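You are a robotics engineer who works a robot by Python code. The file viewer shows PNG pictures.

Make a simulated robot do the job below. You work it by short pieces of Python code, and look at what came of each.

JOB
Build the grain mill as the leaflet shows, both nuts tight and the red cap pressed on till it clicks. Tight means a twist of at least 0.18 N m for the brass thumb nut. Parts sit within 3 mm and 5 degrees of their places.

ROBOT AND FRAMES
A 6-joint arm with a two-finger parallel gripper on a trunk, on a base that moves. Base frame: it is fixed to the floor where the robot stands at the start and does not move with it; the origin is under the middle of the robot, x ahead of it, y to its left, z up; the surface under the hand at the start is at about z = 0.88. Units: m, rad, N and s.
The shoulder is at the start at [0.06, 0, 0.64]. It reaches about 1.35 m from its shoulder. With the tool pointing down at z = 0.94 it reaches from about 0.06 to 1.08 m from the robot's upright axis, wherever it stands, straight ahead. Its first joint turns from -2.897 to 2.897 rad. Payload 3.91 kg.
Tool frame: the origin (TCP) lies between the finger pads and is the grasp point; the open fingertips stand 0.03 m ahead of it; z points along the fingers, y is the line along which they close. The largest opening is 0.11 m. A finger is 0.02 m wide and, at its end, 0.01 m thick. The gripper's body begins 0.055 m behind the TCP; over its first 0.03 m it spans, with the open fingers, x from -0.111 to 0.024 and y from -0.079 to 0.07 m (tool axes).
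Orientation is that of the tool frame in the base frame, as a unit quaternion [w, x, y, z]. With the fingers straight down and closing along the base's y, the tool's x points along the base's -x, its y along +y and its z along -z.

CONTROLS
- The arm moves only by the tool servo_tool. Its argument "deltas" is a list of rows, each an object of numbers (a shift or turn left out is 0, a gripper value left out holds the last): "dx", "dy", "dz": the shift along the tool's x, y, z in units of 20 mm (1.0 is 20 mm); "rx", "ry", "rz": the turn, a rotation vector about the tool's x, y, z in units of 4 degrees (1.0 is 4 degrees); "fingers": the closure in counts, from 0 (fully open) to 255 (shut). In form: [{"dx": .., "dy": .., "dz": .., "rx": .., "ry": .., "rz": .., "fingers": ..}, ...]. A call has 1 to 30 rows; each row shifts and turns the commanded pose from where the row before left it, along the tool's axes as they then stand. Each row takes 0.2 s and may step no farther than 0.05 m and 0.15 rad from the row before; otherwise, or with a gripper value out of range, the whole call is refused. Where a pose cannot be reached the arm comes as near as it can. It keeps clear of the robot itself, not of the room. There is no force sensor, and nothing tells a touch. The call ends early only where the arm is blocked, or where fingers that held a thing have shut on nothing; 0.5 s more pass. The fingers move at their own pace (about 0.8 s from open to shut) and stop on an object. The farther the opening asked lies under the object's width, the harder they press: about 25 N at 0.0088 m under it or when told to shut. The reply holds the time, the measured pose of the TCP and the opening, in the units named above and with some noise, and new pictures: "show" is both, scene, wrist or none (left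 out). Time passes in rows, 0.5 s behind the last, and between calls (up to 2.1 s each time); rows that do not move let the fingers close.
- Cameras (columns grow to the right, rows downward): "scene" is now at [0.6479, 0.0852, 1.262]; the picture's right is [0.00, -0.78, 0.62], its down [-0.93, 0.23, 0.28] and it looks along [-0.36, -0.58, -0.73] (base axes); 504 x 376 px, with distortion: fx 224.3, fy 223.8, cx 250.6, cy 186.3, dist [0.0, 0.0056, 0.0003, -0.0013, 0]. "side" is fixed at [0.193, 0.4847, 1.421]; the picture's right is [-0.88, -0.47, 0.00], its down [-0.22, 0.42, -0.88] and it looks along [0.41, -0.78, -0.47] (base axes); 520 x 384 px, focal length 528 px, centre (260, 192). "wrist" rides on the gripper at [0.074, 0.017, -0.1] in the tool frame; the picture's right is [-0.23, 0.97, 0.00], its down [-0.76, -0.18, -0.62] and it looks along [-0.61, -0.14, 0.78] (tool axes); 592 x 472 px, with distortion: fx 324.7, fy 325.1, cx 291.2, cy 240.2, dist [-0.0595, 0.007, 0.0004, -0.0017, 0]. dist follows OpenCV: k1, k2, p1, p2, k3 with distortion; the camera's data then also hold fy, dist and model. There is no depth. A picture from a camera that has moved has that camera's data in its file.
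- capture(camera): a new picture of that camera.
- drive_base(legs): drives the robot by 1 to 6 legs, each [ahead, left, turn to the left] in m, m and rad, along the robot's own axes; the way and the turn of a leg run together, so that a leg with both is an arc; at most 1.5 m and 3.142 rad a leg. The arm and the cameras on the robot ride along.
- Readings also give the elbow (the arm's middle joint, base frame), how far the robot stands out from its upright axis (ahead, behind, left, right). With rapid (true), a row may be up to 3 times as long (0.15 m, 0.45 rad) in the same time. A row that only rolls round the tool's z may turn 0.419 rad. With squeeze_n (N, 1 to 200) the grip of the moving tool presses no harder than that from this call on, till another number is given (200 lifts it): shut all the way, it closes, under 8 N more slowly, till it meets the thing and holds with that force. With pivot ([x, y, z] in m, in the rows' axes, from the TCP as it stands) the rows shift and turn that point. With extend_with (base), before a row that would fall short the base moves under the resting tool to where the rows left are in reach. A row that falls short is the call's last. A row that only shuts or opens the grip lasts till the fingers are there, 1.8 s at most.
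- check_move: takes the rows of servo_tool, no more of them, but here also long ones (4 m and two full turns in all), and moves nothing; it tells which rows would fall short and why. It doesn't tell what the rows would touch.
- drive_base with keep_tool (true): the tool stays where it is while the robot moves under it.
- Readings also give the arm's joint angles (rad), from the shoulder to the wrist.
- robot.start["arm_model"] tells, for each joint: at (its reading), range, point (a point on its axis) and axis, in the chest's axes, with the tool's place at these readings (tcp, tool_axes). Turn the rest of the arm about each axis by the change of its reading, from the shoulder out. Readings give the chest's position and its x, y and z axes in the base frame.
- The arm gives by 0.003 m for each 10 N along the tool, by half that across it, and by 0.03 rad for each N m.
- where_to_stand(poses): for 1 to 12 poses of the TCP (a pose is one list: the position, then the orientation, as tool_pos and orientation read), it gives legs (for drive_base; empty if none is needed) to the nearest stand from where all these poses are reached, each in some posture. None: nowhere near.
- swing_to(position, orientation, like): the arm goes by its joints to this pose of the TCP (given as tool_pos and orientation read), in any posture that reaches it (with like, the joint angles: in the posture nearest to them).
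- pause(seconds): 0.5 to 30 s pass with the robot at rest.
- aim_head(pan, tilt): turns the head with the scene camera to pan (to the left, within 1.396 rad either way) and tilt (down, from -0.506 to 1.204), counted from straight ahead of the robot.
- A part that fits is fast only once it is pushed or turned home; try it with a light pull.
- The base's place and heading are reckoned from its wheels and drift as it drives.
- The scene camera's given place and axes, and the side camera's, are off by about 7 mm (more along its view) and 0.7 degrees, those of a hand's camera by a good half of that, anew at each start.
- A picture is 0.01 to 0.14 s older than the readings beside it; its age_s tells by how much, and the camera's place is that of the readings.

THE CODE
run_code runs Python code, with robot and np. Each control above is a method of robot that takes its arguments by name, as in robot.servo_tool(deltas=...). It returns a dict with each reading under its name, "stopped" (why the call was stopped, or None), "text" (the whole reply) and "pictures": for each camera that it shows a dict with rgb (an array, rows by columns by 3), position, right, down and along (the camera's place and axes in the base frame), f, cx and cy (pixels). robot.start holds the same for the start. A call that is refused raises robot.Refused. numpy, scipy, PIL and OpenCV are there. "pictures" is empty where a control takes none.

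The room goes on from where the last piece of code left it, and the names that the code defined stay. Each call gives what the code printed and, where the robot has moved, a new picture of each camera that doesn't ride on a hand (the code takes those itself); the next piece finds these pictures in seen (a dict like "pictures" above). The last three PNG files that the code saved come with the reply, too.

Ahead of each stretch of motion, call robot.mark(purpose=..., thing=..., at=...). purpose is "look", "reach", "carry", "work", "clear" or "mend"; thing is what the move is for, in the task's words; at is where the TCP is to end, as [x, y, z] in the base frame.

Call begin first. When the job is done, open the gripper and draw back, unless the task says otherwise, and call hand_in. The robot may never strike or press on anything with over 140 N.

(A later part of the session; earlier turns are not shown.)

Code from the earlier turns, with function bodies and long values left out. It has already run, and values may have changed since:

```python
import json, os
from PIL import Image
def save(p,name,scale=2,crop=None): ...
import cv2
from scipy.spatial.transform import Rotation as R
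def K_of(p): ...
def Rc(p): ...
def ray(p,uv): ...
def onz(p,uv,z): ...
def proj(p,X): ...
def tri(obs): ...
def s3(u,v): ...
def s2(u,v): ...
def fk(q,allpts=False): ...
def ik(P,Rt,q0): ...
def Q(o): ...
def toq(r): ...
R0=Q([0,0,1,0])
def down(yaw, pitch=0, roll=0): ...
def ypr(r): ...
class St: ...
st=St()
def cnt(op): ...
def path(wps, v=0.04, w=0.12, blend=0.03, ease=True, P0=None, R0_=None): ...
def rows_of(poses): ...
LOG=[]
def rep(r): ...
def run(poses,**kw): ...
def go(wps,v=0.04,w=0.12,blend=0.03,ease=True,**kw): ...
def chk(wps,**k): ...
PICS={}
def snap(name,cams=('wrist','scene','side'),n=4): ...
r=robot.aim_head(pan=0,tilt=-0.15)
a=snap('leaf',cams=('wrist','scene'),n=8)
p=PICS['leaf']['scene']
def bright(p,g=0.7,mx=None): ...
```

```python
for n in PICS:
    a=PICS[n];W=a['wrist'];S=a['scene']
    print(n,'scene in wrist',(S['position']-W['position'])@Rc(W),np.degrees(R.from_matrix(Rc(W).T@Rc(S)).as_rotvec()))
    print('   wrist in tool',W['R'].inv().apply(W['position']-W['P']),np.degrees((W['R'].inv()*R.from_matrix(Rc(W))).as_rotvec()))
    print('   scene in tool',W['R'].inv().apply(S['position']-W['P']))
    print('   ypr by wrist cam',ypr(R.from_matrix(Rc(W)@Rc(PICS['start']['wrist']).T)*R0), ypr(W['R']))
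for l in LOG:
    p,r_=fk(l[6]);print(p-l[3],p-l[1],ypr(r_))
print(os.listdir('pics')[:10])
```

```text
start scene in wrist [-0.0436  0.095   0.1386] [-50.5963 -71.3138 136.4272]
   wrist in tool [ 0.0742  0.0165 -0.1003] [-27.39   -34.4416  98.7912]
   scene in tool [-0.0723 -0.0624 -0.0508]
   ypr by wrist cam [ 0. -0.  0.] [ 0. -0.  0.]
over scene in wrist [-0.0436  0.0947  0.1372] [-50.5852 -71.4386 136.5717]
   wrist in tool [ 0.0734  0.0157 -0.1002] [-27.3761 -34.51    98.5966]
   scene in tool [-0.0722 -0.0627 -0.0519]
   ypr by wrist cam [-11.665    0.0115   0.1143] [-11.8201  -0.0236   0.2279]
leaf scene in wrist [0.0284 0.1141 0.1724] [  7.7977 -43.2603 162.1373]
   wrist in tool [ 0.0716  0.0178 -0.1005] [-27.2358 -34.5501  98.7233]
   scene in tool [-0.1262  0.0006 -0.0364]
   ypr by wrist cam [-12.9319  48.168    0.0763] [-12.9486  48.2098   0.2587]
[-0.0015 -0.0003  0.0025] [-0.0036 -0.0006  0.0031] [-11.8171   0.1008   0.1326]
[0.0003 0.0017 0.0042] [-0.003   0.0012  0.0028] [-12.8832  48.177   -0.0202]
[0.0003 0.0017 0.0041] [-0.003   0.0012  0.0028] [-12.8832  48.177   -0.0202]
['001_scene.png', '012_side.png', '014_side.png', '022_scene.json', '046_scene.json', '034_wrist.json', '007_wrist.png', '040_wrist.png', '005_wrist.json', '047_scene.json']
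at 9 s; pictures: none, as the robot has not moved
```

```python
src=r'''
from PIL import ImageDraw
from scipy.ndimage import map_coordinates, gaussian_filter1d
PR={};PRI={};OBS={};CURV={}
def par(n,v,s): PR[n]=np.atleast_1d(np.array(v,float)).copy();PRI[n]=(PR[n].copy(),np.broadcast_to(np.array(s,float),PR[n].shape).copy())
def rv(x): return cv2.Rodrigues(np.array(x,float))[0]
def Rz(a):
    a=np.radians(a);c,s=np.cos(a),np.sin(a);return np.array([[c,-s,0],[s,c,0],[0,0,1.]])
NOM={}
def ckey(p): return 'c_wrist' if p['cam']=='wrist' else 'c_side' if p['cam']=='side' else 'c_scene_%d'%p['hid']
def reg(name):
    for c,p in PICS[name].items():
        if 'hid' not in p: p['hid']=st.hid
        k=ckey(p);p['Rm']=p['R'].as_matrix()
        if k not in PR:
            if c=='side': NOM[k]=(p['position'].copy(),Rc(p));par(k,np.zeros(6),[.007]*3+[.012]*3)
            else:
                NOM[k]=(p['Rm'].T@(p['position']-p['P']),p['Rm'].T@Rc(p));par(k,np.zeros(6),[.005]*3+[.01]*3)
    par('h_'+name,np.zeros(6),[.001]*3+[.002]*3)
def hand(name):
    p=next(iter(PICS[name].values()));d=PR['h_'+name];return p['P']+d[:3],rv(d[3:])@p['Rm']
def campose(p):
    k=ckey(p);d=PR[k];t=NOM[k][0]+d[:3];M=rv(d[3:])@NOM[k][1]
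    if p['cam']=='side': return t,M
    P,H=hand(p['name']);return P+H@t,H@M
def cal(name,c):
    p=dict(PICS[name][c]);t,M=campose(p);p['position']=t;p['right'],p['down'],p['along']=M.T;return p
def fproj(p,X):
    t,M=campose(p);c=(X-t)@M;x=c[:,0]/c[:,2];y=c[:,1]/c[:,2];k1,k2,p1,p2,k3=p.get('dist',np.zeros(5));r2=x*x+y*y;g=1+k1*r2+k2*r2*r2
    uv=np.c_[p['f']*(x*g+2*p1*x*y+p2*(r2+2*x*x))+p['cx'],p.get('fy',p['f'])*(y*g+p1*(r2+2*y*y)+2*p2*x*y)+p['cy']]
    uv[c[:,2]<0.01]=-1e4
    return uv
# frames: object pose = [x,y,z,yaw deg,tilt x,tilt y]; HELD[(obj,picture set)] = name of the pose parameter, '@' first: in the hand
HELD={};DEF={}
R0m=R0.as_matrix()
def frame(o,name):
    if o=='world': return np.zeros(3),np.eye(3)
    if o=='tool': return hand(name)
    k=HELD.get((o,name),'p_'+o);d=PR[k];t=d[:3];M=rv([d[4],d[5],0])@Rz(d[3])
    if k[0]=='@':
        P,H=hand(name);H=H@R0m;return P+H@t,H@M
    if k[0]=='#':
        P,H=frame('box',name);return P+H@t,H@M
    return t,M
def seg(n,o,f): CURV[n]=(o,'seg',f)
def circ(n,o,f): CURV[n]=(o,'circ',f)      # f -> (cx,cy,z,r)
def pnt(n,o,f): CURV[n]=(o,'pt',f)
def sil(n,o,f): CURV[n]=(o,'sil',f)        # f -> (cx,cy,z0,r0,z1,r1,side)
def cpts(n,p,s):
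    o,kind,f=CURV[n];t,M=frame(o,p['name']);st.cur=p;a=f();s=np.asarray(s,float)
    if kind=='seg': A,B=np.array(a[0],float),np.array(a[1],float);X=A+s[:,None]*(B-A)
    elif kind=='pt': X=np.array([a],float)
    else:
        c=M.T@(campose(p)[0]-t);az=np.arctan2(c[1]-a[1],c[0]-a[0])
        if kind=='circ':   # s=0 faces the camera
            th=az+2*np.pi*s;X=np.c_[a[0]+a[3]*np.cos(th),a[1]+a[3]*np.sin(th),np.full(len(s),a[2])]
        else:
            k=(a[5]-a[3])/(a[4]-a[2]);th=az+a[6]*np.arccos(np.clip((a[3]+k*(c[2]-a[2]))/np.hypot(c[0]-a[0],c[1]-a[1]),-1,1));r=a[3]+s*(a[5]-a[3])
            X=np.c_[a[0]+r*np.cos(th),a[1]+r*np.sin(th),a[2]+s*(a[4]-a[2])]
    return t+X@M.T
def addpt(name,c,n,uv,sc=1,off=(0,0),sig=.7):
    OBS[(name,c,n,0)]=dict(kind='pt',uv=(np.array(uv,float)+.5)/sc-.5+off,sig=sig)
def edge(name,c,n,a=.08,b=.92,srch=2.5,pol=0,sig=.3,thr=1.5):
    p=PICS[name][c];u=fproj(p,cpts(n,p,np.linspace(a,b,20)));L=np.linalg.norm(np.diff(u,axis=0),axis=1).sum()
    s=np.linspace(a,b,int(np.clip(L/1.5,5,30)));u=fproj(p,cpts(n,p,s));T=fproj(p,cpts(n,p,s+1e-4))-u;T/=np.linalg.norm(T,axis=1,keepdims=True)+1e-15;N=np.c_[-T[:,1],T[:,0]]
    d=np.arange(-srch-2,srch+2.01,.2);tw=min(1.2,L/25)
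    G=u[:,None,None]+d[None,:,None,None]*N[:,None,None]+np.array([-tw,0,tw])[None,None,:,None]*T[:,None,None]
    I=np.stack([map_coordinates(p['rgbf'][...,k],[G[...,1],G[...,0]],order=1,mode='nearest').mean(2) for k in range(3)],-1)
    g=gaussian_filter1d(I,2.5,axis=1,order=1)*5;m=np.linalg.norm(g,axis=2)/1.73
    if pol: m=m*(np.sign(g.sum(2))==pol)
    S=[];U=[];NN=[];H,W=p['rgbf'].shape[:2]
    for i in range(len(s)):
        if not(2<u[i,0]<W-3 and 2<u[i,1]<H-3): continue
        pk=[j for j in range(1,len(d)-1) if abs(d[j])<=srch and m[i,j]>m[i,j-1] and m[i,j]>=m[i,j+1] and m[i,j]>thr]
        if not pk: continue
        j=max(pk,key=lambda j:m[i,j]*np.exp(-.5*(d[j]/srch)**2));y0,y1,y2=m[i,j-1:j+2];dd=d[j]+.2*.5*(y0-y2)/(y0-2*y1+y2)
        S.append(s[i]);U.append(u[i]+dd*N[i]);NN.append(N[i])
    key=(name,c,n,round(a,3))
    if len(S)>=2: OBS[key]=dict(kind='edge',s=np.array(S),uv=np.array(U),N=np.array(NN),sig=sig,w=min(1,np.sqrt((3 if CURV[n][1]!='circ' else 3+6*(b-a))/len(s))),args=(a,b,pol,sig,thr))
    else: OBS.pop(key,None);print('no edge',key)
def res1(k):
    o=OBS[k];p=PICS[k[0]][k[1]]
    if o['kind']=='pt': return fproj(p,cpts(k[2],p,[0]))[0]-o['uv']
    return ((fproj(p,cpts(k[2],p,o['s']))-o['uv'])*o['N']).sum(1)
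class Spy(dict):
    def __getitem__(s,k): s.used.add(k);return dict.__getitem__(s,k)
COV={}
def solve(free=None,it=6,show=1.0):
    global PR
    names=[n for n in PR if free is None or n in free];off={};n=0
    for k in names: off[k]=n;n+=len(PR[k])
    dep={};base=PR;PR=Spy(base)
    try:
        for k in OBS: PR.used=set();res1(k);dep[k]=[x for x in PR.used if x in off]
    finally: PR=base
    for _ in range(it):
        A=np.zeros((n,n));b=np.zeros(n)
        for k in names:
            i=np.arange(len(PR[k]))+off[k];A[i,i]+=1/PRI[k][1]**2;b[i]-=(PR[k]-PRI[k][0])/PRI[k][1]**2
        for k,o in OBS.items():
            if not dep[k]: continue
            r=res1(k);J=[];ix=[]
            for x in dep[k]:
                for j in range(len(PR[x])):
                    if PRI[x][1][j]<2e-6: continue
                    PR[x][j]+=1e-6;J.append((res1(k)-r)/1e-6);PR[x][j]-=1e-6;ix.append(off[x]+j)
            if not ix: continue
            J=np.array(J).T;w=(o.get('w',1)/o['sig'])**2/(1+(r/(2.5*o['sig']))**2)**(0 if _==0 and o['kind']=='pt' else .5 if o['kind']=='pt' or _<2 else 1)
            A[np.ix_(ix,ix)]+=J.T@(J*w[:,None]);b[ix]-=J.T@(w*r)
        dx=np.linalg.solve(A,b)
        for k in names: PR[k]+=dx[off[k]:off[k]+len(PR[k])]
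    C=np.sqrt(np.diag(np.linalg.inv(A)))
    for k in names: COV[k]=C[off[k]:off[k]+len(PR[k])]
    bad=[(k[:3],round(float(np.median(res1(k))) if OBS[k]['kind']=='edge' else float(np.linalg.norm(res1(k))),1)) for k in OBS if dep[k] and np.median(np.abs(res1(k)))>show*2*OBS[k]['sig']]
    if bad: print('large residuals',bad)
def redo(sel=lambda k:True,srch=1.5):
    for k in list(OBS):
        if OBS[k]['kind']=='edge' and sel(k):
            a,b,pol,sig,thr=OBS[k]['args'];edge(k[0],k[1],k[2],a,b,srch,pol,sig,thr)
def drop(sel):
    for k in list(OBS):
        if sel(k): del OBS[k]
def pp(*ns):
    for n in ns: print(n,PR[n],'+-',COV.get(n))
def view(name,c,crop=None,sc=None,curves=(),g=.75,mx=None,obs=False,size=760,at=None,rad=None):
    p=PICS[name][c];H,W=p['rgb'].shape[:2]
    if at is not None:
        u=fproj(p,np.array([at],float))[0];crop=(int(u[0]-rad),int(u[1]-rad),int(u[0]-rad)+2*rad,int(u[1]-rad)+2*rad)
    crop=crop or (0,0,W,H);sc=sc or max(1,int(size/(crop[2]-crop[0])))
    if mx is None: mx=max(60,np.percentile(p['rgbf'][max(crop[1],0):crop[3],max(crop[0],0):crop[2]],99.5)*1.1)
    im=Image.fromarray(bright(p,g,mx)).crop(crop);im=im.resize((int(im.width*sc),int(im.height*sc)),Image.BICUBIC);d=ImageDraw.Draw(im)
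    T=lambda u:(u-np.array(crop[:2])+.5)*sc-.5
    for n in CURV:
        if any(n.startswith(x) for x in curves):
            u=T(fproj(p,cpts(n,p,np.linspace(0,1,60))))
            if len(u)==1: x,y=u[0];d.line([x-3,y,x+3,y],fill='yellow');d.line([x,y-3,x,y+3],fill='yellow')
            else:
                L=np.linalg.norm(np.diff(u,axis=0),axis=1).sum()
                for x,y in T(fproj(p,cpts(n,p,np.linspace(0,1,int(np.clip(L/5,4,400)))))): d.rectangle([x,y,x+1,y+1],fill='cyan')
    if obs:
        for k,o in OBS.items():
            if k[:2]==(name,c):
                for x,y in T(o['uv'].reshape(-1,2)): d.ellipse([x-1,y-1,x+1,y+1],fill='red')
    d.text((3,3),'%s %s off %s x%s'%(name,c,crop[:2],sc),fill='yellow');print('view',name,c,'off',crop[:2],'sc',sc,'size',im.size)
    return im
def sheet(ims,fn='a.png'):
    o=Image.new('RGB',(sum(i.width for i in ims),max(i.height for i in ims)));x=0
    for i in ims: o.paste(i,(x,0));x+=i.width
    o.save(fn)
def W2M(X): t,M=frame('box','start');return (np.array(X,float)-t)@M
def M2W(X): t,M=frame('box','start');return t+np.array(X,float)@M.T
def freept(n,X):
    par('x_'+n,X,.05);pnt(n,'world',lambda n=n:PR['x_'+n])
'''
open('ba.py','w').write(src);exec(src)
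st.hid=0;reg('start');reg('over');st.hid=1;reg('leaf')
par('p_box',[0.4485,-0.3286,0.957,-14.8,0,0],[.02,.02,.02,3,1e-6,1e-6])
par('d_box',[.062,.062,.102,.075],.01)      # front, back, half width, height
par('d_open',[.05,-.026,-.068],.01)         # half width, top, bottom
def bc(fb,lr,tb):
    d=PR['d_box'];return [-d[0] if fb=='f' else d[1],d[2] if lr=='l' else -d[2],0 if tb=='t' else -d[3]]
for fb in 'fb':
    for lr in 'lr':
        seg('box_v'+fb+lr,'box',lambda fb=fb,lr=lr:(bc(fb,lr,'t'),bc(fb,lr,'b')))
        for tb in 'tb': pnt('box_'+fb+lr+tb,'box',lambda a=(fb,lr,tb):bc(*a))
for tb in 'tb':
    for fb in 'fb': seg('box_e'+fb+tb,'box',lambda fb=fb,tb=tb:(bc(fb,'l',tb),bc(fb,'r',tb)))
    for lr in 'lr': seg('box_e'+lr+tb,'box',lambda lr=lr,tb=tb:(bc('f',lr,tb),bc('b',lr,tb)))
def oc(lr,tb): d=PR['d_open'];return [-PR['d_box'][0],d[0] if lr=='l' else -d[0],d[1] if tb=='t' else d[2]]
for lr in 'lr':
    seg('op_e'+lr,'box',lambda lr=lr:(oc(lr,'t'),oc(lr,'b')))
    for tb in 'tb': pnt('op_'+lr+tb,'box',lambda a=(lr,tb):oc(*a))
for tb in 'tb': seg('op_e'+tb,'box',lambda tb=tb:(oc('l',tb),oc('r',tb)))
pnt('box_c','box',lambda:[0,0,0])
def many(name,c,sc,d,off=(0,0),sig=.7):
    for n,uv in d.items(): addpt(name,c,n,uv,sc,off,sig)
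for n,X in dict(grey=[.498,-.127,.893],shtop=[.606,-.123,1.034],nut1=[.69,-.237,.893],nut2=[.619,-.387,.893],ring=[.359,-.02,.971],crh=[.287,-.264,.895],dknob=[.442,-.684,.902],lBL=[.239,-.449,.881],lTL=[.418,-.518,1.189],lTR=[.3,-.95,1.189],dark=[.545,-.516,.893],lBR=[.12,-.9,.881]).items(): freept(n,X)
many('over','wrist',2.5,dict(box_flt=(803,403),box_frt=(363,477),box_blt=(832,624),box_brt=(459,677),box_flb=(792,342),box_frb=(410,409),op_lb=(692,365),op_rb=(492,400),op_lt=(691,398),op_rt=(475,435),box_c=(609,558),grey=(999,425),nut1=(911,712),nut2=(675,712),ring=(1252,77),crh=(562,151),dknob=(166,687),lBL=(198,227),lTL=(64,894),dark=(473,700)))
many('over','side',3,dict(box_flt=(1026,705),box_blt=(844,628),box_brt=(1052,514),box_frt=(1219,574),box_flb=(1016,819),box_blb=(843,733),box_frb=(1205,677),op_lt=(1073,712),op_lb=(1068,768),op_rt=(1172,641),op_rb=(1166,696),box_c=(1038,598),grey=(812,842),shtop=(628,570),nut2=(828,586),ring=(992,925),crh=(1268,814),dknob=(1194,471),lBL=(1408,699),lTL=(1253,247),lTR=(1510,134)))
many('start','scene',3,dict(box_flt=(815,651),box_blt=(855,474),box_brt=(1012,498),box_frt=(972,637),box_flb=(748,613),box_blb=(784,456),box_c=(925,568),grey=(656,541),shtop=(800,400),nut1=(789,228),nut2=(925,337),ring=(578,849),crh=(806,732),dknob=(1081,488),lBL=(921,699),lTL=(1342,638),lTR=(1250,675),dark=(999,411)))
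many('start','wrist',2,dict(grey=(97,127),shtop=(78,402),nut1=(137,427)))
many('over','scene',3,dict(box_c=(220,42),box_frt=(575,302),crh=(256,551),dknob=(891,62),lBL=(627,499),lTL=(1116,148),lTR=(1439,268)))
many('leaf','scene',3.5,dict(lTL=(151,373),lTR=(1541,381),lBL=(185,1296),box_c=(62,761)))
many('leaf','wrist',2.5,dict(lTR=(1479-999,1179-390),lBR=(1479-1252,1179-977)))
solve()
pp(*[k for k in PR])
for k in PR:
    if k.startswith('x_'): print(k,W2M(PR[k]))
```

```text
large residuals [(('start', 'scene', 'lTL'), 34.7), (('start', 'scene', 'lTR'), 34.2)]
c_wrist [ 0.0008  0.0022  0.0002 -0.0033 -0.0009  0.0044] +- [0.0024 0.0028 0.0028 0.0038 0.004  0.0035]
c_scene_0 [-0.0013 -0.0024  0.0008 -0.004   0.002   0.0083] +- [0.0023 0.0028 0.0027 0.0032 0.004  0.0035]
c_side [-0.0004  0.0049  0.001  -0.004  -0.0013 -0.0046] +- [0.0037 0.0033 0.004  0.0032 0.0039 0.0035]
h_start [-0.      0.0002 -0.0003 -0.0004 -0.0004  0.0006] +- [0.0009 0.0009 0.0009 0.0018 0.0018 0.0018]
h_over [-0.0002 -0.0004  0.0003  0.0006  0.0004 -0.0016] +- [0.0009 0.0009 0.0009 0.0017 0.0018 0.0018]
c_scene_1 [-0.0005 -0.0033  0.0031 -0.0052  0.0027 -0.0008] +- [0.0031 0.0033 0.0024 0.0052 0.0068 0.0042]
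h_leaf [0.0003 0.0001 0.     0.0001 0.0001 0.0006] +- [0.001 0.001 0.001 0.002 0.002 0.002]
p_box [  0.4472  -0.3292   0.9573 -15.3643   0.       0.    ] +- [0.0023 0.0031 0.0028 0.2292 0.     0.    ]
d_box [0.0652 0.0632 0.1048 0.0755] +- [0.0006 0.0008 0.0005 0.0009]
d_open [ 0.0539 -0.0268 -0.0663] +- [0.0005 0.001  0.001 ]
x_grey [ 0.4972 -0.1255  0.8939] +- [0.0024 0.0031 0.003 ]
x_shtop [ 0.6048 -0.1219  1.0345] +- [0.0024 0.0034 0.0031]
x_nut1 [ 0.6884 -0.2355  0.8953] +- [0.0028 0.0036 0.0034]
x_nut2 [ 0.6151 -0.384   0.8965] +- [0.0029 0.0038 0.0034]
x_ring [ 0.3582 -0.0203  0.9704] +- [0.0023 0.0029 0.0029]
x_crh [ 0.2846 -0.2668  0.8933] +- [0.0022 0.003  0.0031]
x_dknob [ 0.4373 -0.6785  0.9054] +- [0.0029 0.0052 0.0039]
x_lBL [ 0.2349 -0.4435  0.8836] +- [0.0023 0.0032 0.0029]
x_lTL [ 0.3796 -0.4815  1.1448] +- [0.0024 0.0032 0.0028]
x_lTR [ 0.2712 -0.8847  1.145 ] +- [0.0031 0.0037 0.003 ]
x_dark [ 0.5436 -0.5029  0.8974] +- [0.003  0.0043 0.0038]
x_lBR [ 0.1458 -0.8687  0.8689] +- [0.0272 0.0327 0.0266]
x_grey [-0.0058  0.2097 -0.0635]
x_shtop [0.0971 0.2417 0.0771]
x_nut1 [ 0.2078  0.1543 -0.062 ]
x_nut2 [ 0.1765 -0.0083 -0.0609]
x_ring [-0.1676  0.2743  0.0131]
x_crh [-0.1733  0.0171 -0.0641]
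x_dknob [ 0.083  -0.3394 -0.0519]
x_lBL [-0.1744 -0.1664 -0.0737]
x_lTL [-0.0248 -0.1648  0.1875]
x_lTR [-0.0225 -0.5822  0.1877]
x_dark [ 0.139  -0.1419 -0.06  ]
x_lBR [-0.1477 -0.6001 -0.0885]
at 9 s; pictures: none, as the robot has not moved
```

```python
many('start','scene',3,dict(lTR=(1342,638),lTL=(1250,675)))
drop(lambda k:k[2]=='lBR')
solve()
for e in ['eft','elt','ebt','ert','efb','elb','vbl','vfr','vfl']: edge('over','side','box_'+e)
for e in ['eft','elt','ebt','efb','vfl','vfr']: edge('over','wrist','box_'+e)
for e in ['eft','elt','ebt','ert','elb','vfl','vbl']: edge('start','scene','box_'+e)
edge('over','scene','box_eft',.5,.97);edge('over','scene','box_ert',.03,.6)
for e in 'lrtb': edge('over','side','op_e'+e);edge('over','wrist','op_e'+e)
solve();redo();solve();pp('p_box','d_box','d_open')
X=[.51,-.70,.9]
sheet([view('over','side',at=X,rad=45,sc=8),view('start','scene',at=X,rad=36,sc=10)])
sheet([view('over','side',(270,160,420,285),5,obs=True),view('over','wrist',(135,125,345,280),4,obs=True)],'b.png')
q=robot.start['joint angles'];P_,R_,pts=fk(q,1);print(pts)
for s in np.linspace(0,1,6):
    X=pts[5]+(pts[4]-pts[5])*s;print(np.linalg.norm(X-pts[5]),proj(cal('start','side'),X)*3,proj(cal('start','side'),X-[0,0,.04])*3)
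```

```text
large residuals [(('over', 'side', 'op_eb'), -0.9)]
large residuals [(('over', 'side', 'op_eb'), -1.0)]
p_box [  0.4454  -0.3276   0.9584 -15.1532   0.       0.    ] +- [0.0022 0.003  0.0027 0.1876 0.     0.    ]
d_box [0.065  0.0645 0.1045 0.0768] +- [0.0005 0.0005 0.0003 0.0004]
d_open [ 0.0538 -0.0255 -0.0682] +- [0.0002 0.0005 0.0006]
view over side off (325, 103) sc 8 size (720, 720)
view start scene off (329, 104) sc 10 size (720, 720)
view over side off (270, 160) sc 5 size (750, 625)
view over wrist off (135, 125) sc 4 size (840, 620)
[[ 0.0601 -0.0004  0.4909]
 [ 0.0601 -0.0004  0.6409]
 [ 0.0512 -0.003   0.8184]
 [ 0.0748  0.0039  1.2353]
 [ 0.2265  0.0476  1.3241]
 [ 0.5724  0.1475  1.418 ]
 [ 0.5724  0.1475  1.3479]]
0.0 [ 118.4899 -245.3269] [146.3655 -84.7684]
0.07442385187494437 [ 376.8617 -163.6375] [393.793   -5.1712]
0.14884770374988887 [640.1495 -80.3939] [645.7223  75.8742]
0.2232715556248333 [908.495    4.4489] [902.2776 158.4078]
0.29769540749977774 [1182.0453   90.9373] [1163.5874  242.4708]
0.3721192593747221 [1460.9533  179.1195] [1429.7851  328.1063]
at 9 s; pictures: a.png, b.png
```

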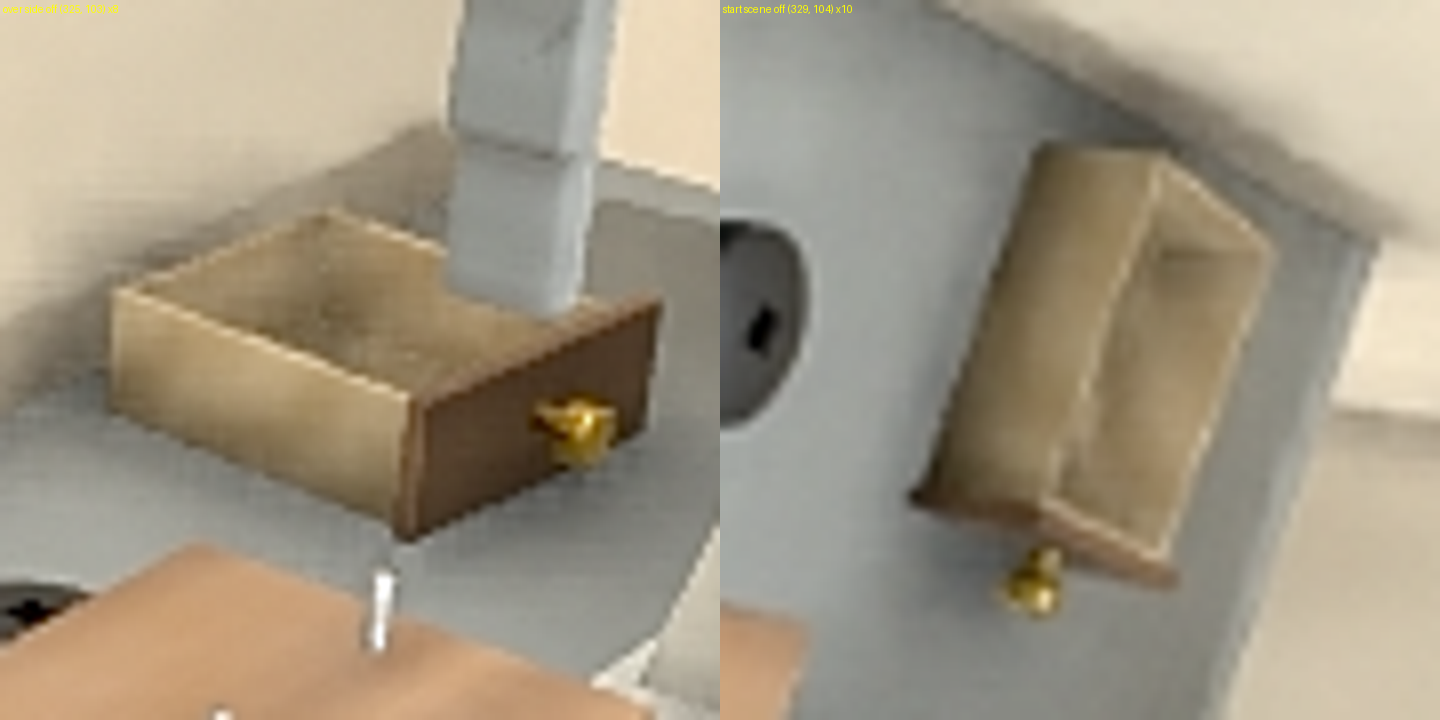

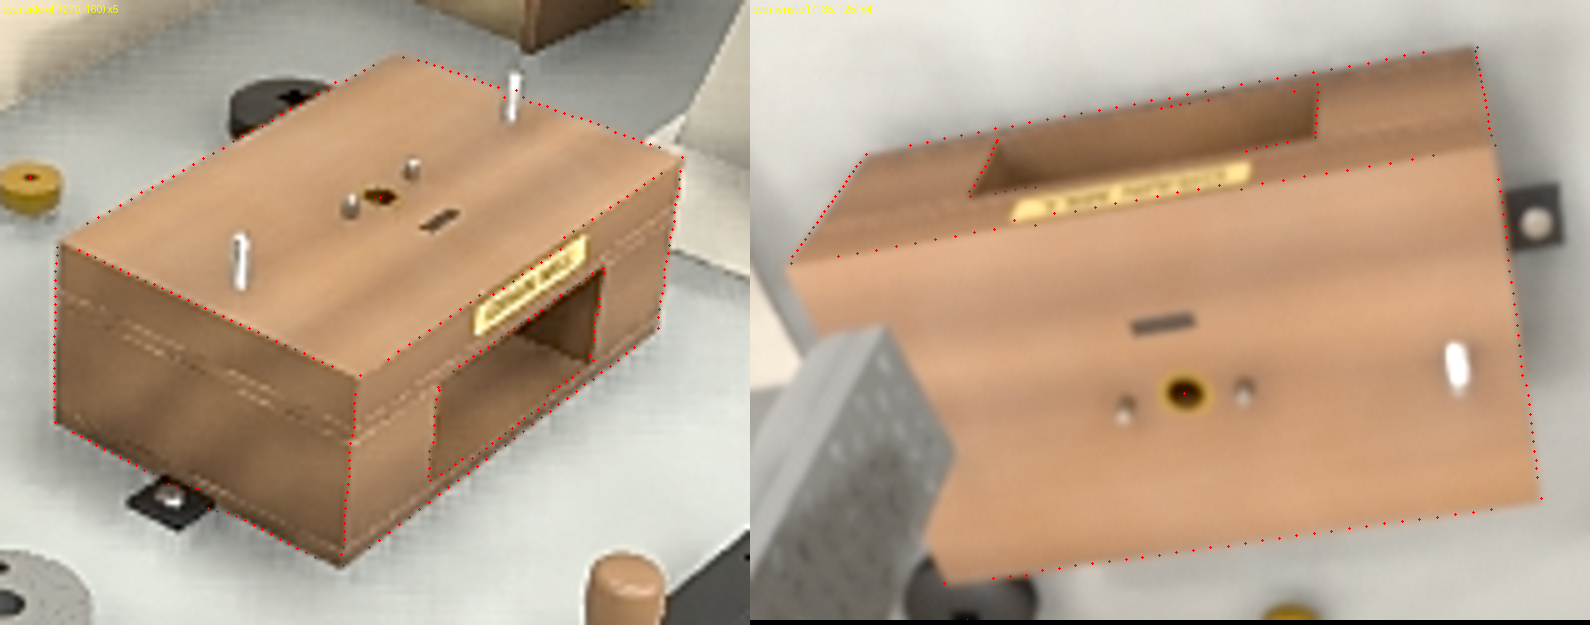

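```python
par('#dr0',[.105,-.34,-.0768,-6,0,0],[.02,.02,.0007,10,1e-6,1e-6])
par('d_dr',[.115,.051,.041,.006,.058,.043],[.01,.005,.005,.002,.005,.005])
class HD(dict):
    def get(s,k,d=None): return dict.get(s,k,DEF.get(k[0],d))
HELD=HD();DEF['dr']='#dr0'
def dc(fb,lr,tb):
    d=PR['d_dr'];s=1 if lr=='l' else -1
    if fb in 'fb': return [0 if fb=='f' else d[0],s*d[1],d[2] if tb=='t' else 0]
    return [-d[3] if fb=='F' else 0,s*d[4],d[5] if tb=='t' else 0]   # F: plate front, P: plate back
for fb in 'fbFP':
    for lr in 'lr':
        seg('dr_v'+fb+lr,'dr',lambda fb=fb,lr=lr:(dc(fb,lr,'t'),dc(fb,lr,'b')))
        for tb in 'tb': pnt('drp_'+fb+lr+tb,'dr',lambda a=(fb,lr,tb):dc(*a))
    for tb in 'tb': seg('dr_e'+fb+tb,'dr',lambda fb=fb,tb=tb:(dc(fb,'l',tb),dc(fb,'r',tb)))
for tb in 'tb':
    for lr in 'lr': seg('dr_e'+lr+tb,'dr',lambda lr=lr,tb=tb:(dc('f',lr,tb),dc('b',lr,tb)))
many('over','side',8,dict(drp_blt=(110,290),drp_brt=(328,205),drp_blb=(110,408),drp_Flt=(420,410),drp_Flb=(413,543),drp_Frt=(663,304),drp_Frb=(646,424)),(325,103))
many('start','scene',10,{k:(u-720,v) for k,(u,v) in dict(drp_blt=(1160,150),drp_brt=(1275,243),drp_blb=(1038,143),drp_Flb=(907,503),drp_Flt=(1035,527),drp_Frt=(1178,588)).items()},(329,104))
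many('over','scene',3,dict(drp_Frb=(924,75),drp_Frt=(984,58),drp_Flb=(797,2)))
many('over','wrist',2.5,dict(drp_Frb=(125,683)))
drop(lambda k:k[2]=='op_eb' and k[1]=='wrist')
solve();pp('#dr0','d_dr','d_open');print(W2M(PR['x_dknob']))
YM=PR['p_box'][3]
def dn(yaw,pitch=0,roll=0): return down(PR['p_box'][3]+yaw,pitch,roll)
def leafclear(q):
    pts=fk(q,1)[2];BL,TL,TR=PR['x_lBL'],PR['x_lTL'],PR['x_lTR']
    g=np.array([BL+a*(TL-BL)+b*(TR-TL) for a in np.linspace(0,1,25) for b in np.linspace(0,1,30)])
    fa=np.array([pts[5]+s*(pts[4]-pts[5]) for s in np.linspace(0,1,40)])
    return np.linalg.norm(g[:,None]-fa[None],axis=2).min(),np.linalg.norm(g-pts[5],axis=1).min()
t,M=frame('dr','over')
for th in (30,35,40,45,50):
    Rt=dn(PR['#dr0'][3]-90,th);tip=t+M@[-.0015,.02,.027];P=tip-Rt.apply([0,0,.03])
    for dz in (0,.06):
        q=ik(P+[0,0,dz],Rt,[.9,.3,0,1.3,0,1.5,1]);print(th,dz,np.round(q,2),np.round(leafclear(q),3),W2M(fk(q,1)[2][5]))
print('wall',W2M(onz(cal('over','side'),s3(105,900),.8815)),W2M(onz(cal('start','scene'),s3(490,0),.8815)),W2M(onz(cal('start','scene'),s3(1183,385),.8815)))
```

```text
large residuals [(('over', 'side', 'op_eb'), -1.0)]
#dr0 [ 0.1044 -0.3395 -0.0767 -4.8011  0.      0.    ] +- [0.0022 0.0017 0.0006 0.4448 0.     0.    ]
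d_dr [0.1161 0.0526 0.04   0.006  0.0586 0.0445] +- [0.0023 0.0013 0.0012 0.002  0.0008 0.001 ]
d_open [ 0.0538 -0.0255 -0.068 ] +- [0.0002 0.0005 0.0006]
[ 0.0835 -0.3405 -0.0543]
30 0 [ 0.9   0.21  0.    1.63 -0.51  1.07  1.22] [0.051 0.142] [ 0.1144 -0.2023  0.1538]
30 0.06 [ 0.9   0.2   0.    1.54 -0.48  1.17  1.16] [0.07  0.141] [ 0.1144 -0.2023  0.2138]
35 0 [ 0.87  0.2   0.    1.66 -0.61  1.04  1.3 ] [0.063 0.147] [ 0.1158 -0.1851  0.1428]
35 0.06 [ 0.87  0.18  0.    1.57 -0.58  1.12  1.23] [0.073 0.141] [ 0.1158 -0.1851  0.2028]
40 0 [ 0.85  0.19  0.    1.7  -0.73  1.01  1.39] [0.076 0.152] [ 0.1172 -0.1689  0.1303]
40 0.06 [ 0.85  0.17  0.    1.61 -0.69  1.09  1.31] [0.079 0.142] [ 0.1172 -0.1689  0.1903]
45 0 [ 0.83  0.18  0.    1.73 -0.85  0.99  1.48] [0.089 0.159] [ 0.1185 -0.1539  0.1165]
45 0.06 [ 0.83  0.16  0.    1.65 -0.8   1.06  1.39] [0.087 0.143] [ 0.1185 -0.1538  0.1764]
50 0 [ 0.82  0.18  0.    1.76 -0.97  0.98  1.58] [0.102 0.169] [ 0.1196 -0.14    0.1013]
50 0.06 [ 0.82  0.16  0.    1.68 -0.91  1.04  1.48] [0.095 0.148] [ 0.1196 -0.14    0.1613]
wall [ 0.2423  0.4874 -0.0769] [ 0.2469  0.3425 -0.0769] [ 0.2479 -0.5957 -0.0769]
at 9 s; pictures: none, as the robot has not moved
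```

```python
p=cal('start','side');Ph,Hh=hand('start')
def tool_on(p,uv,ax,val):
    Ph,Hh=hand(p['name']);o=(p['position']-Ph)@Hh;d=ray(p,uv)@Hh;return o+d*(val-o[ax])/d[ax]
s6=lambda u,v:((u+.5)/6-.5,(v+.5)/6-.5)
print('rail',tool_on(p,s6(235,728),0,.024),tool_on(p,s6(755,522),0,.024),'carriage',tool_on(p,s6(115,826),0,.011),'tip',tool_on(p,s6(230,1253),0,.01),tool_on(p,s6(272,1235),0,.01),'step',tool_on(p,s6(170,1098),0,.01))
def boxpts(lo,hi,h=.008):
    ax=[np.linspace(a,b,max(2,int((b-a)/h)+1)) for a,b in zip(lo,hi)];g=np.stack(np.meshgrid(*ax,indexing='ij'),-1).reshape(-1,3)
    return g[(np.isclose(g,lo)|np.isclose(g,hi)).any(1)]
HEADBOX=[[-.05,-.05,-.03],[.06,.05,.05]]
def headR(pan,tilt):
    B=np.array([[0,0,-1],[0,1,0],[1,0,0.]])  # ahead,left,up -> tool
    return B@R.from_euler('ZY',[pan,tilt]).as_matrix()
HP=np.array([-.085,0,-.129])
def handpts(op,head):
    o=op/2;d={}
    f=np.r_[boxpts([-.01,o,.003],[.01,o+.01,.03],.004),boxpts([-.01,o,-.055],[.01,o+.016,.003],.005),boxpts([-.012,o,-.075],[.012,o+.017,-.055],.005)]
    d['finger']=np.r_[f,f*[1,-1,1]]
    d['body']=boxpts([-.024,-.07,-.115],[.024,.07,-.06])
    th=np.linspace(0,6.28,24);d['wrist']=np.array([[.05*np.cos(a),.05*np.sin(a),z] for a in th for z in np.linspace(-.25,-.115,10)])
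    Mw=NOM['c_wrist'][1];d['cam']=NOM['c_wrist'][0]+boxpts([-.016,-.016,-.032],[.016,.016,0])@Mw.T
    d['head']=HP+boxpts(*HEADBOX)@headR(*head).T
    return d
def sd_box(X,lo,hi):
    q=np.abs(X-(np.array(lo)+hi)/2)-(np.array(hi)-lo)/2;return np.linalg.norm(np.maximum(q,0),axis=1)+np.minimum(q.max(1),0)
def sd_cyl(X,c,r,z0,z1):
    q=np.c_[np.hypot(X[:,0]-c[0],X[:,1]-c[1])-r,np.abs(X[:,2]-(z0+z1)/2)-(z1-z0)/2];return np.linalg.norm(np.maximum(q,0),axis=1)+np.minimum(q.max(1),0)
def sd_leaf(X):
    BL,TL=W2M(PR['x_lBL']),W2M(PR['x_lTL']);e=TL-BL;e[1]=0;L=np.linalg.norm(e);e/=L;Y=X-BL
    return sd_box(np.c_[Y@e,Y[:,1],Y@np.cross(e,[0,1,0])],[0,-.42,-.003],[L,0.001,.003])
ENV=dict(table=lambda X:sd_box(X,[-.25,-.6,-.11],[.25,.5,-.077]),wall=lambda X:.243-X[:,0],box=lambda X:sd_box(X,[-.065,-.105,-.077],[.065,.105,0]),leaf=sd_leaf,
 studs=lambda X:np.minimum(sd_cyl(X,[0,.085],.004,0,.02),sd_cyl(X,[0,-.085],.004,0,.02)),shaft=lambda X:sd_cyl(X,[.097,.242],.009,-.077,.078),
 block=lambda X:sd_cyl(X,[.097,.242],.043,-.077,-.046),hopper=lambda X:sd_cyl(X,[-.168,.274],.046,-.077,.02),knob=lambda X:sd_cyl(X,[-.168,.111],.013,-.077,-.018),
 switch=lambda X:sd_box(X,[.222,-.03,.14],[.25,.11,.28]))
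print('switch',[W2M(p['position']+ray(p,s3(*uv))*((.24-W2M(p['position'])[0])/(ray(p,s3(*uv))@frame('box','start')[1][:,0]))) for uv in [(622,250),(730,78)]])
def clear(wps,op=None,head=None,arm=True,lim=.03,**k):
    ps=path(wps,**{**dict(v=.015,w=.06),**k});best={};q=np.array(st.last['joint angles']);fa=1;qs=[]
    for i,(P,Rt,f) in enumerate(ps):
        for n,X in handpts(op if op is not None else .11*(1-f/255),head or st.last['head pan, tilt']).items():
            X=W2M(P+Rt.apply(X))
            for e,fn in ENV.items():
                d=fn(X).min()
                if d<best.get((n,e),(9,))[0]: best[(n,e)]=(round(float(d),4),round(i/len(ps),2))
        if arm and (i%3==0 or i==len(ps)-1): q=ik(P,Rt,q);qs.append(q);fa=min(fa,leafclear(q)[0])
    print({k:v for k,v in best.items() if v[0]<lim})
    if arm: print('forearm axis-leaflet',round(fa,3),'qmin',np.min(qs,0).round(2),'qmax',np.max(qs,0).round(2))
Rg=dn(PR['#dr0'][3]-90,43)
wps=[(M2W([-.22,-.02,.15]),dn(-45,43),cnt(.07)),(M2W([.06,-.04,.10]),Rg,cnt(.036))]
clear(wps,head=(.5,.5),lim=.08,blend=.12);chk(wps,blend=.12)
```

```text
rail [ 0.024   0.0558 -0.0565] [ 0.024  -0.0536 -0.0566] carriage [ 0.011   0.0686 -0.0438] tip [0.01   0.0652 0.028 ] [0.01   0.0572 0.0289] step [ 0.01    0.0692 -0.0005]
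switch [array([0.24  , 0.1112, 0.1904]), array([0.24  , 0.0184, 0.2771])]
{('finger', 'box'): (0.0712, 0.98), ('finger', 'studs'): (0.0632, 0.94)}
forearm axis-leaflet 0.277 qmin [ 0.48 -0.62  0.    1.63 -0.76  0.92 -1.67] qmax [1.86 0.03 0.   2.09 0.84 1.54 1.57]
19 rows
every row is in reach
q end [ 0.4804 -0.0897  0.      1.7942 -0.7589  1.383   1.5659] elbow [0.0538 0.0029 1.2354] wrist [ 0.5402 -0.2506  1.2084]
at 9 s; pictures: scene, side
```

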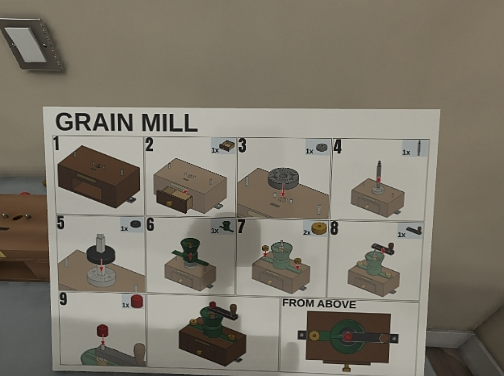

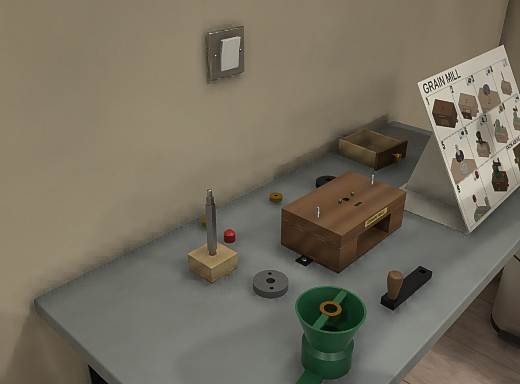

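```python
t,M=frame('dr','over');Pg=t+M@[-.0015,.0175,.027]-Rg.apply([0,0,.03])
robot.mark(purpose='reach',thing='drawer',at=Pg.tolist())
r=robot.aim_head(pan=0.5,tilt=0.5);rep(r);st.hid=2
r=go(wps,blend=.12,w=.13)
a=snap('stg');reg('stg')
sheet([view('stg','scene',sc=3,curves=['box_e','nut','dark'],mx=220)],'a.png');sheet([view('stg','wrist',(0,0,592,340),sc=2.5,curves=['box_e','dr_','dark','lTL'],mx=200)],'b.png');sheet([view('stg','side',(150,0,520,290),sc=3.5,mx=220)],'c.png')
```

```text
t 10.8 pos [ 0.0267 -0.6305  1.0886] err mm [-3.3 -0.5 -1.4] ypr [-13.03  48.11   0.15] rerr [ 0.08 -0.13  0.09] open 0.11 q [1.868, 0.044, 0.0, 1.614, 0.838, 1.566, -1.684]  
t 16.1 pos [ 0.4888 -0.3815  1.0593] err mm [-3.7  0.5  0.9] ypr [-109.74   42.97   -0.11] rerr [0.05 0.07 0.13] open 0.0354 q [0.483, -0.098, 0.0, 1.798, -0.757, 1.382, 1.559]  
view stg scene off (0, 0) sc 3 size (1512, 1128)
view stg wrist off (0, 0) sc 2.5 size (1480, 850)
view stg side off (150, 0) sc 3.5 size (1295, 1015)
at 16 s; pictures: scene, side, a.png, b.png, c.png
```

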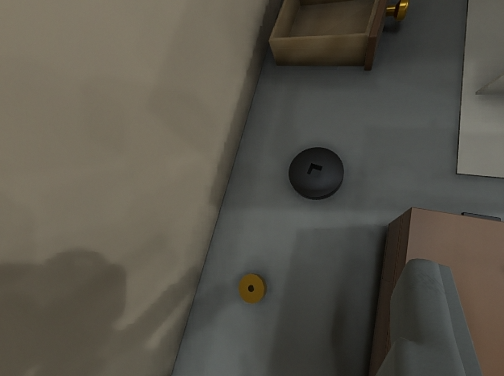

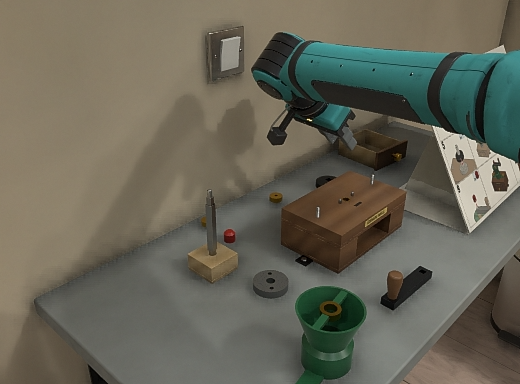

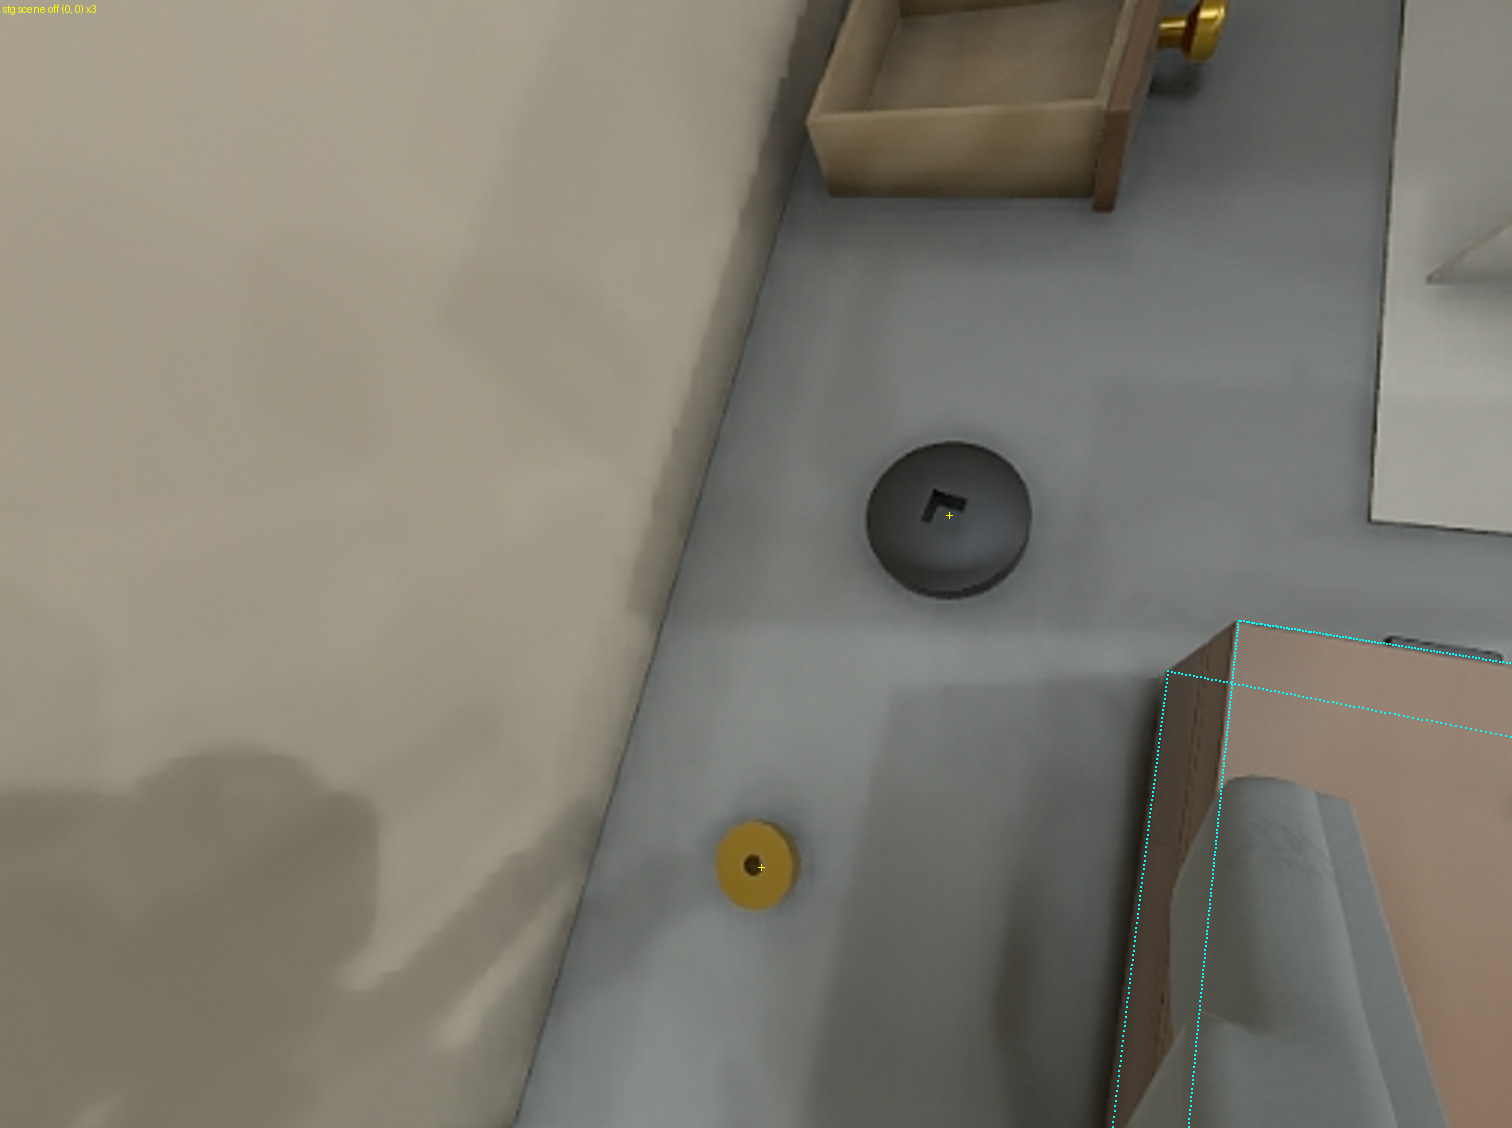

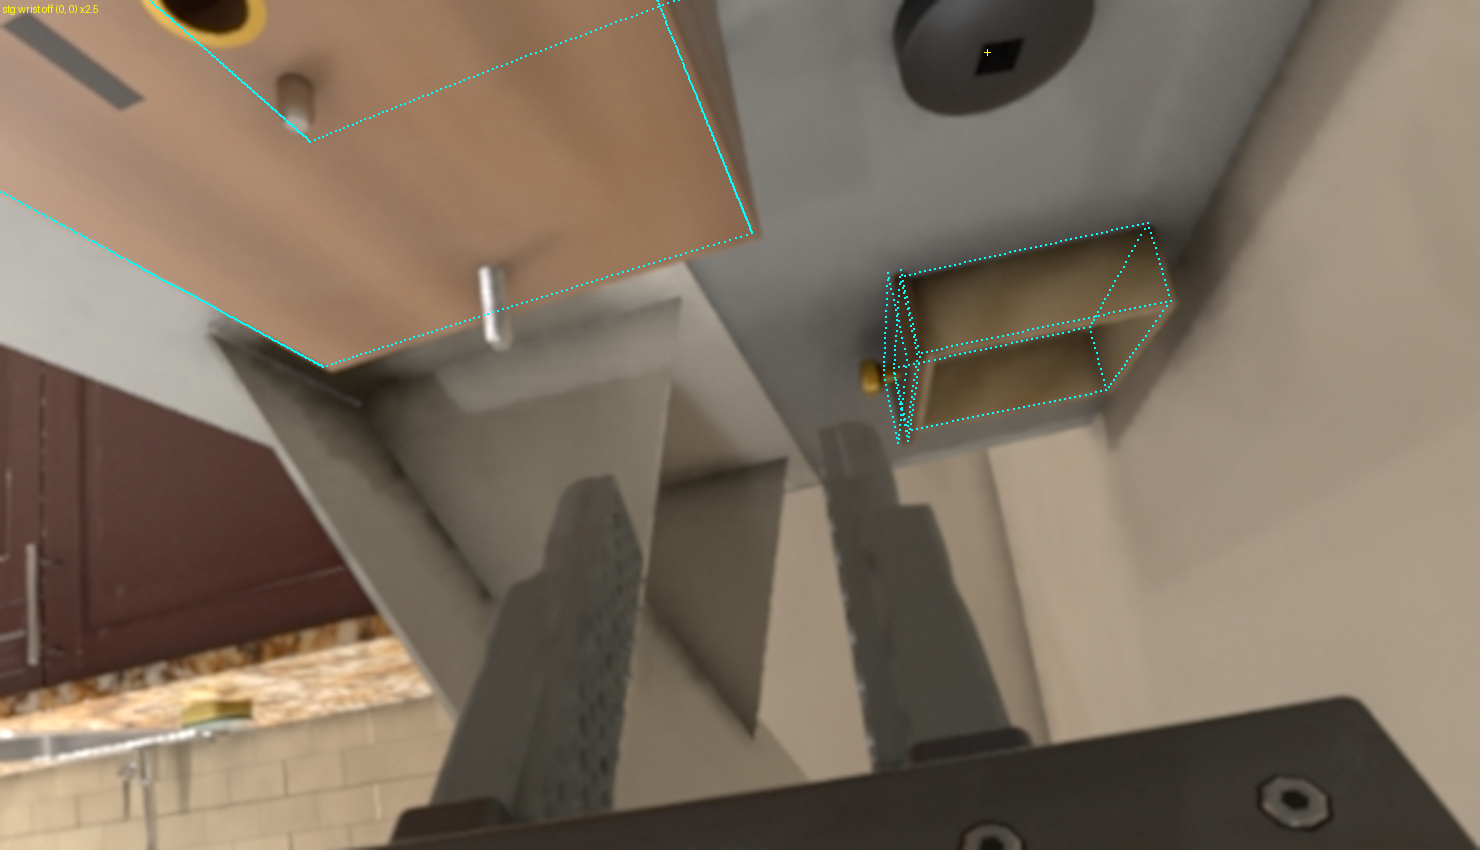

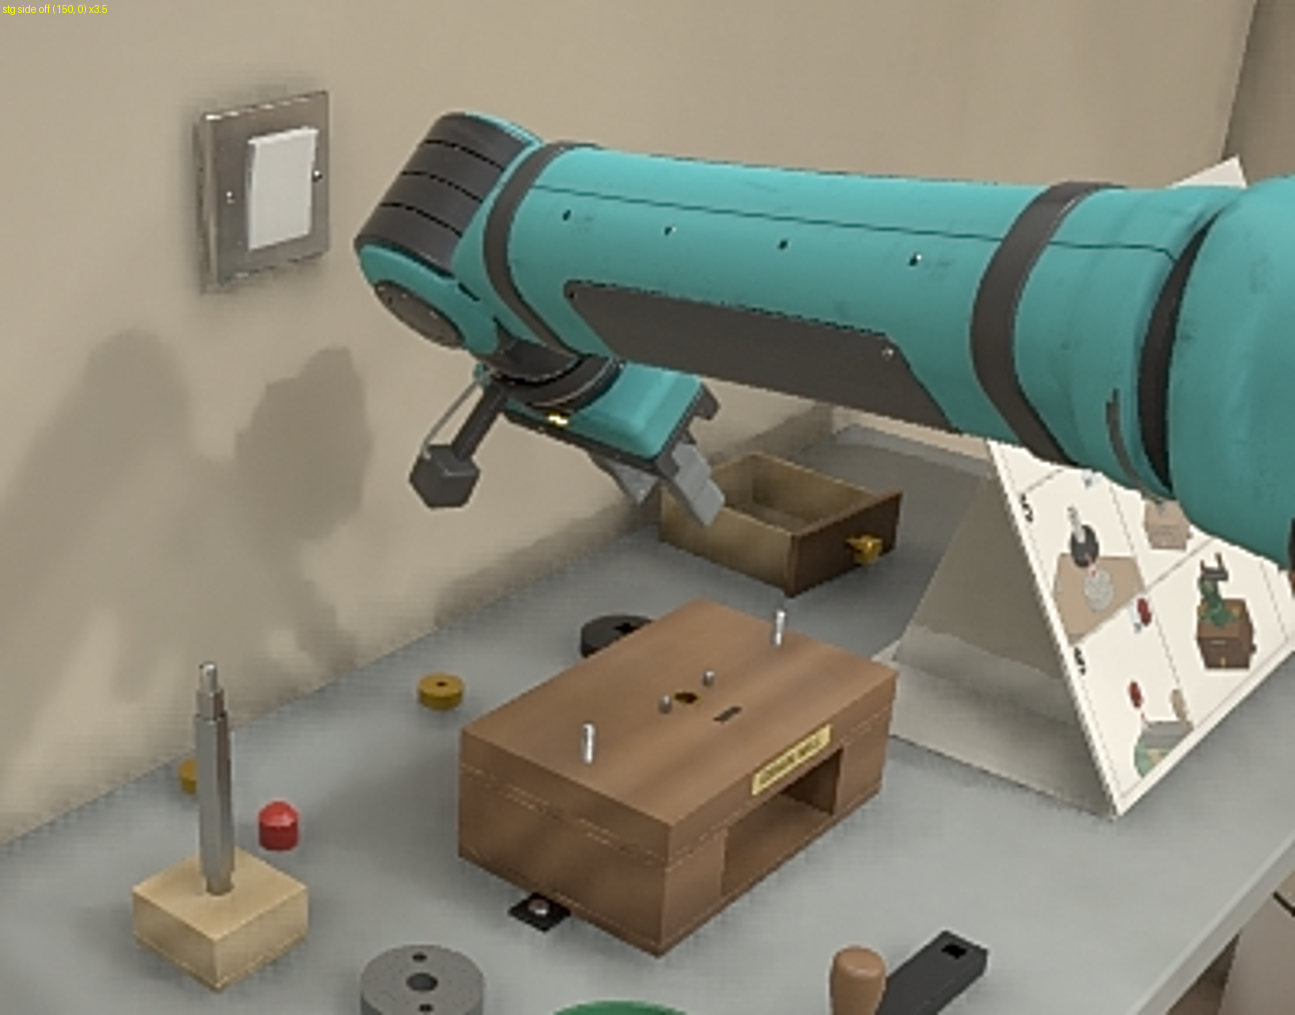

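```python
for sy,ny in ((1,'p'),(-1,'m')):
    for sx,nx in ((1,'p'),(-1,'m')):
        pnt('fgp_'+ny+nx,'tool',lambda sx=sx,sy=sy:[sx*.01,sy*st.cur['op']/2,.03])
        seg('fg_'+ny+nx,'tool',lambda sx=sx,sy=sy:([sx*.01,sy*st.cur['op']/2,.03],[sx*.01,sy*st.cur['op']/2,-.03]))
    seg('fg_t'+ny,'tool',lambda sy=sy:([.01,sy*st.cur['op']/2,.03],[-.01,sy*st.cur['op']/2,.03]))
many('stg','wrist',2.5,dict(box_frt=(330,373),box_brt=(762,237),dark=(999,57),drp_blt=(1177,304),drp_blb=(1152,226),drp_brt=(1110,393)))
many('stg','scene',3,dict(box_brt=(1236,621),box_brb=(1166,672),nut2=(753,865),drp_blt=(806,123),drp_blb=(829,196),drp_Flb=(1114,210),drp_Plb=(1092,211),drp_Flt=(1131,110),drp_Plt=(1106,112),dark=(944,510)))
drop(lambda k:k[2]=='dark' and k[0] in('start','over'))
solve()
for e in ['ebt','ert']: edge('stg','scene','box_'+e,*( (.82,.98) if e=='ebt' else (.6,.97)))
edge('stg','wrist','box_ert');edge('stg','wrist','box_eft',.55,.97);edge('stg','wrist','box_ebt',.7,.97)
for e in ['elb','vbl','vPl','vFl']: edge('stg','scene','dr_'+e)
edge('stg','scene','dr_ebt',.05,.7);edge('stg','scene','dr_eFt',.05,.6)
for e in ['elb','vbl','ert']: edge('stg','wrist','dr_'+e)
for e in ['elb','vbl','eFb','vFr']: edge('stg','side','dr_'+e)
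solve();pp('c_wrist','c_scene_2','c_side','p_box','#dr0','d_dr','h_stg','h_over','h_start')
sheet([view('stg','wrist',(190,155,400,330),4,curves=['fg_']),view('start','wrist',(130,195,210,345),4,curves=['fg_']),view('start','wrist',(400,140,500,300),4,curves=['fg_'])])
```

```text
large residuals [(('over', 'side', 'op_eb'), -1.0)]
large residuals [(('over', 'side', 'op_eb'), -1.0), (('stg', 'scene', 'dr_eFt'), 0.6), (('stg', 'wrist', 'dr_ert'), 0.7)]
c_wrist [ 0.0015  0.0027 -0.0001  0.0001  0.0002  0.0058] +- [0.0013 0.0012 0.0022 0.002  0.0021 0.0026]
c_scene_2 [-0.0015 -0.0017  0.0031 -0.0103  0.0079 -0.0015] +- [0.0015 0.0014 0.0022 0.0038 0.0038 0.0037]
c_side [-0.0038  0.0011  0.0072  0.0002  0.0029  0.0003] +- [0.0026 0.0023 0.0026 0.0014 0.0022 0.0026]
p_box [  0.4454  -0.3286   0.9599 -15.1224   0.       0.    ] +- [0.0013 0.0011 0.0022 0.153  0.     0.    ]
#dr0 [ 0.1058 -0.3396 -0.077  -4.9465  0.      0.    ] +- [0.0008 0.0013 0.0005 0.2427 0.     0.    ]
d_dr [0.1151 0.0523 0.0402 0.0079 0.0583 0.0451] +- [0.0006 0.0005 0.0004 0.0002 0.0005 0.0006]
h_stg [-0.0003 -0.     -0.0005 -0.0006  0.0001 -0.0005] +- [0.0009 0.001  0.0008 0.0017 0.0017 0.0017]
h_over [ 0.0003 -0.      0.0006  0.0007  0.0007  0.0003] +- [0.0008 0.0008 0.0007 0.0016 0.0016 0.0015]
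h_start [-0.0001 -0.0001 -0.      0.      0.0001 -0.0004] +- [0.0009 0.0009 0.0008 0.0016 0.0018 0.0016]
view stg wrist off (190, 155) sc 4 size (840, 700)
view start wrist off (130, 195) sc 4 size (320, 600)
view start wrist off (400, 140) sc 4 size (400, 640)
at 16 s; pictures: a.png
```

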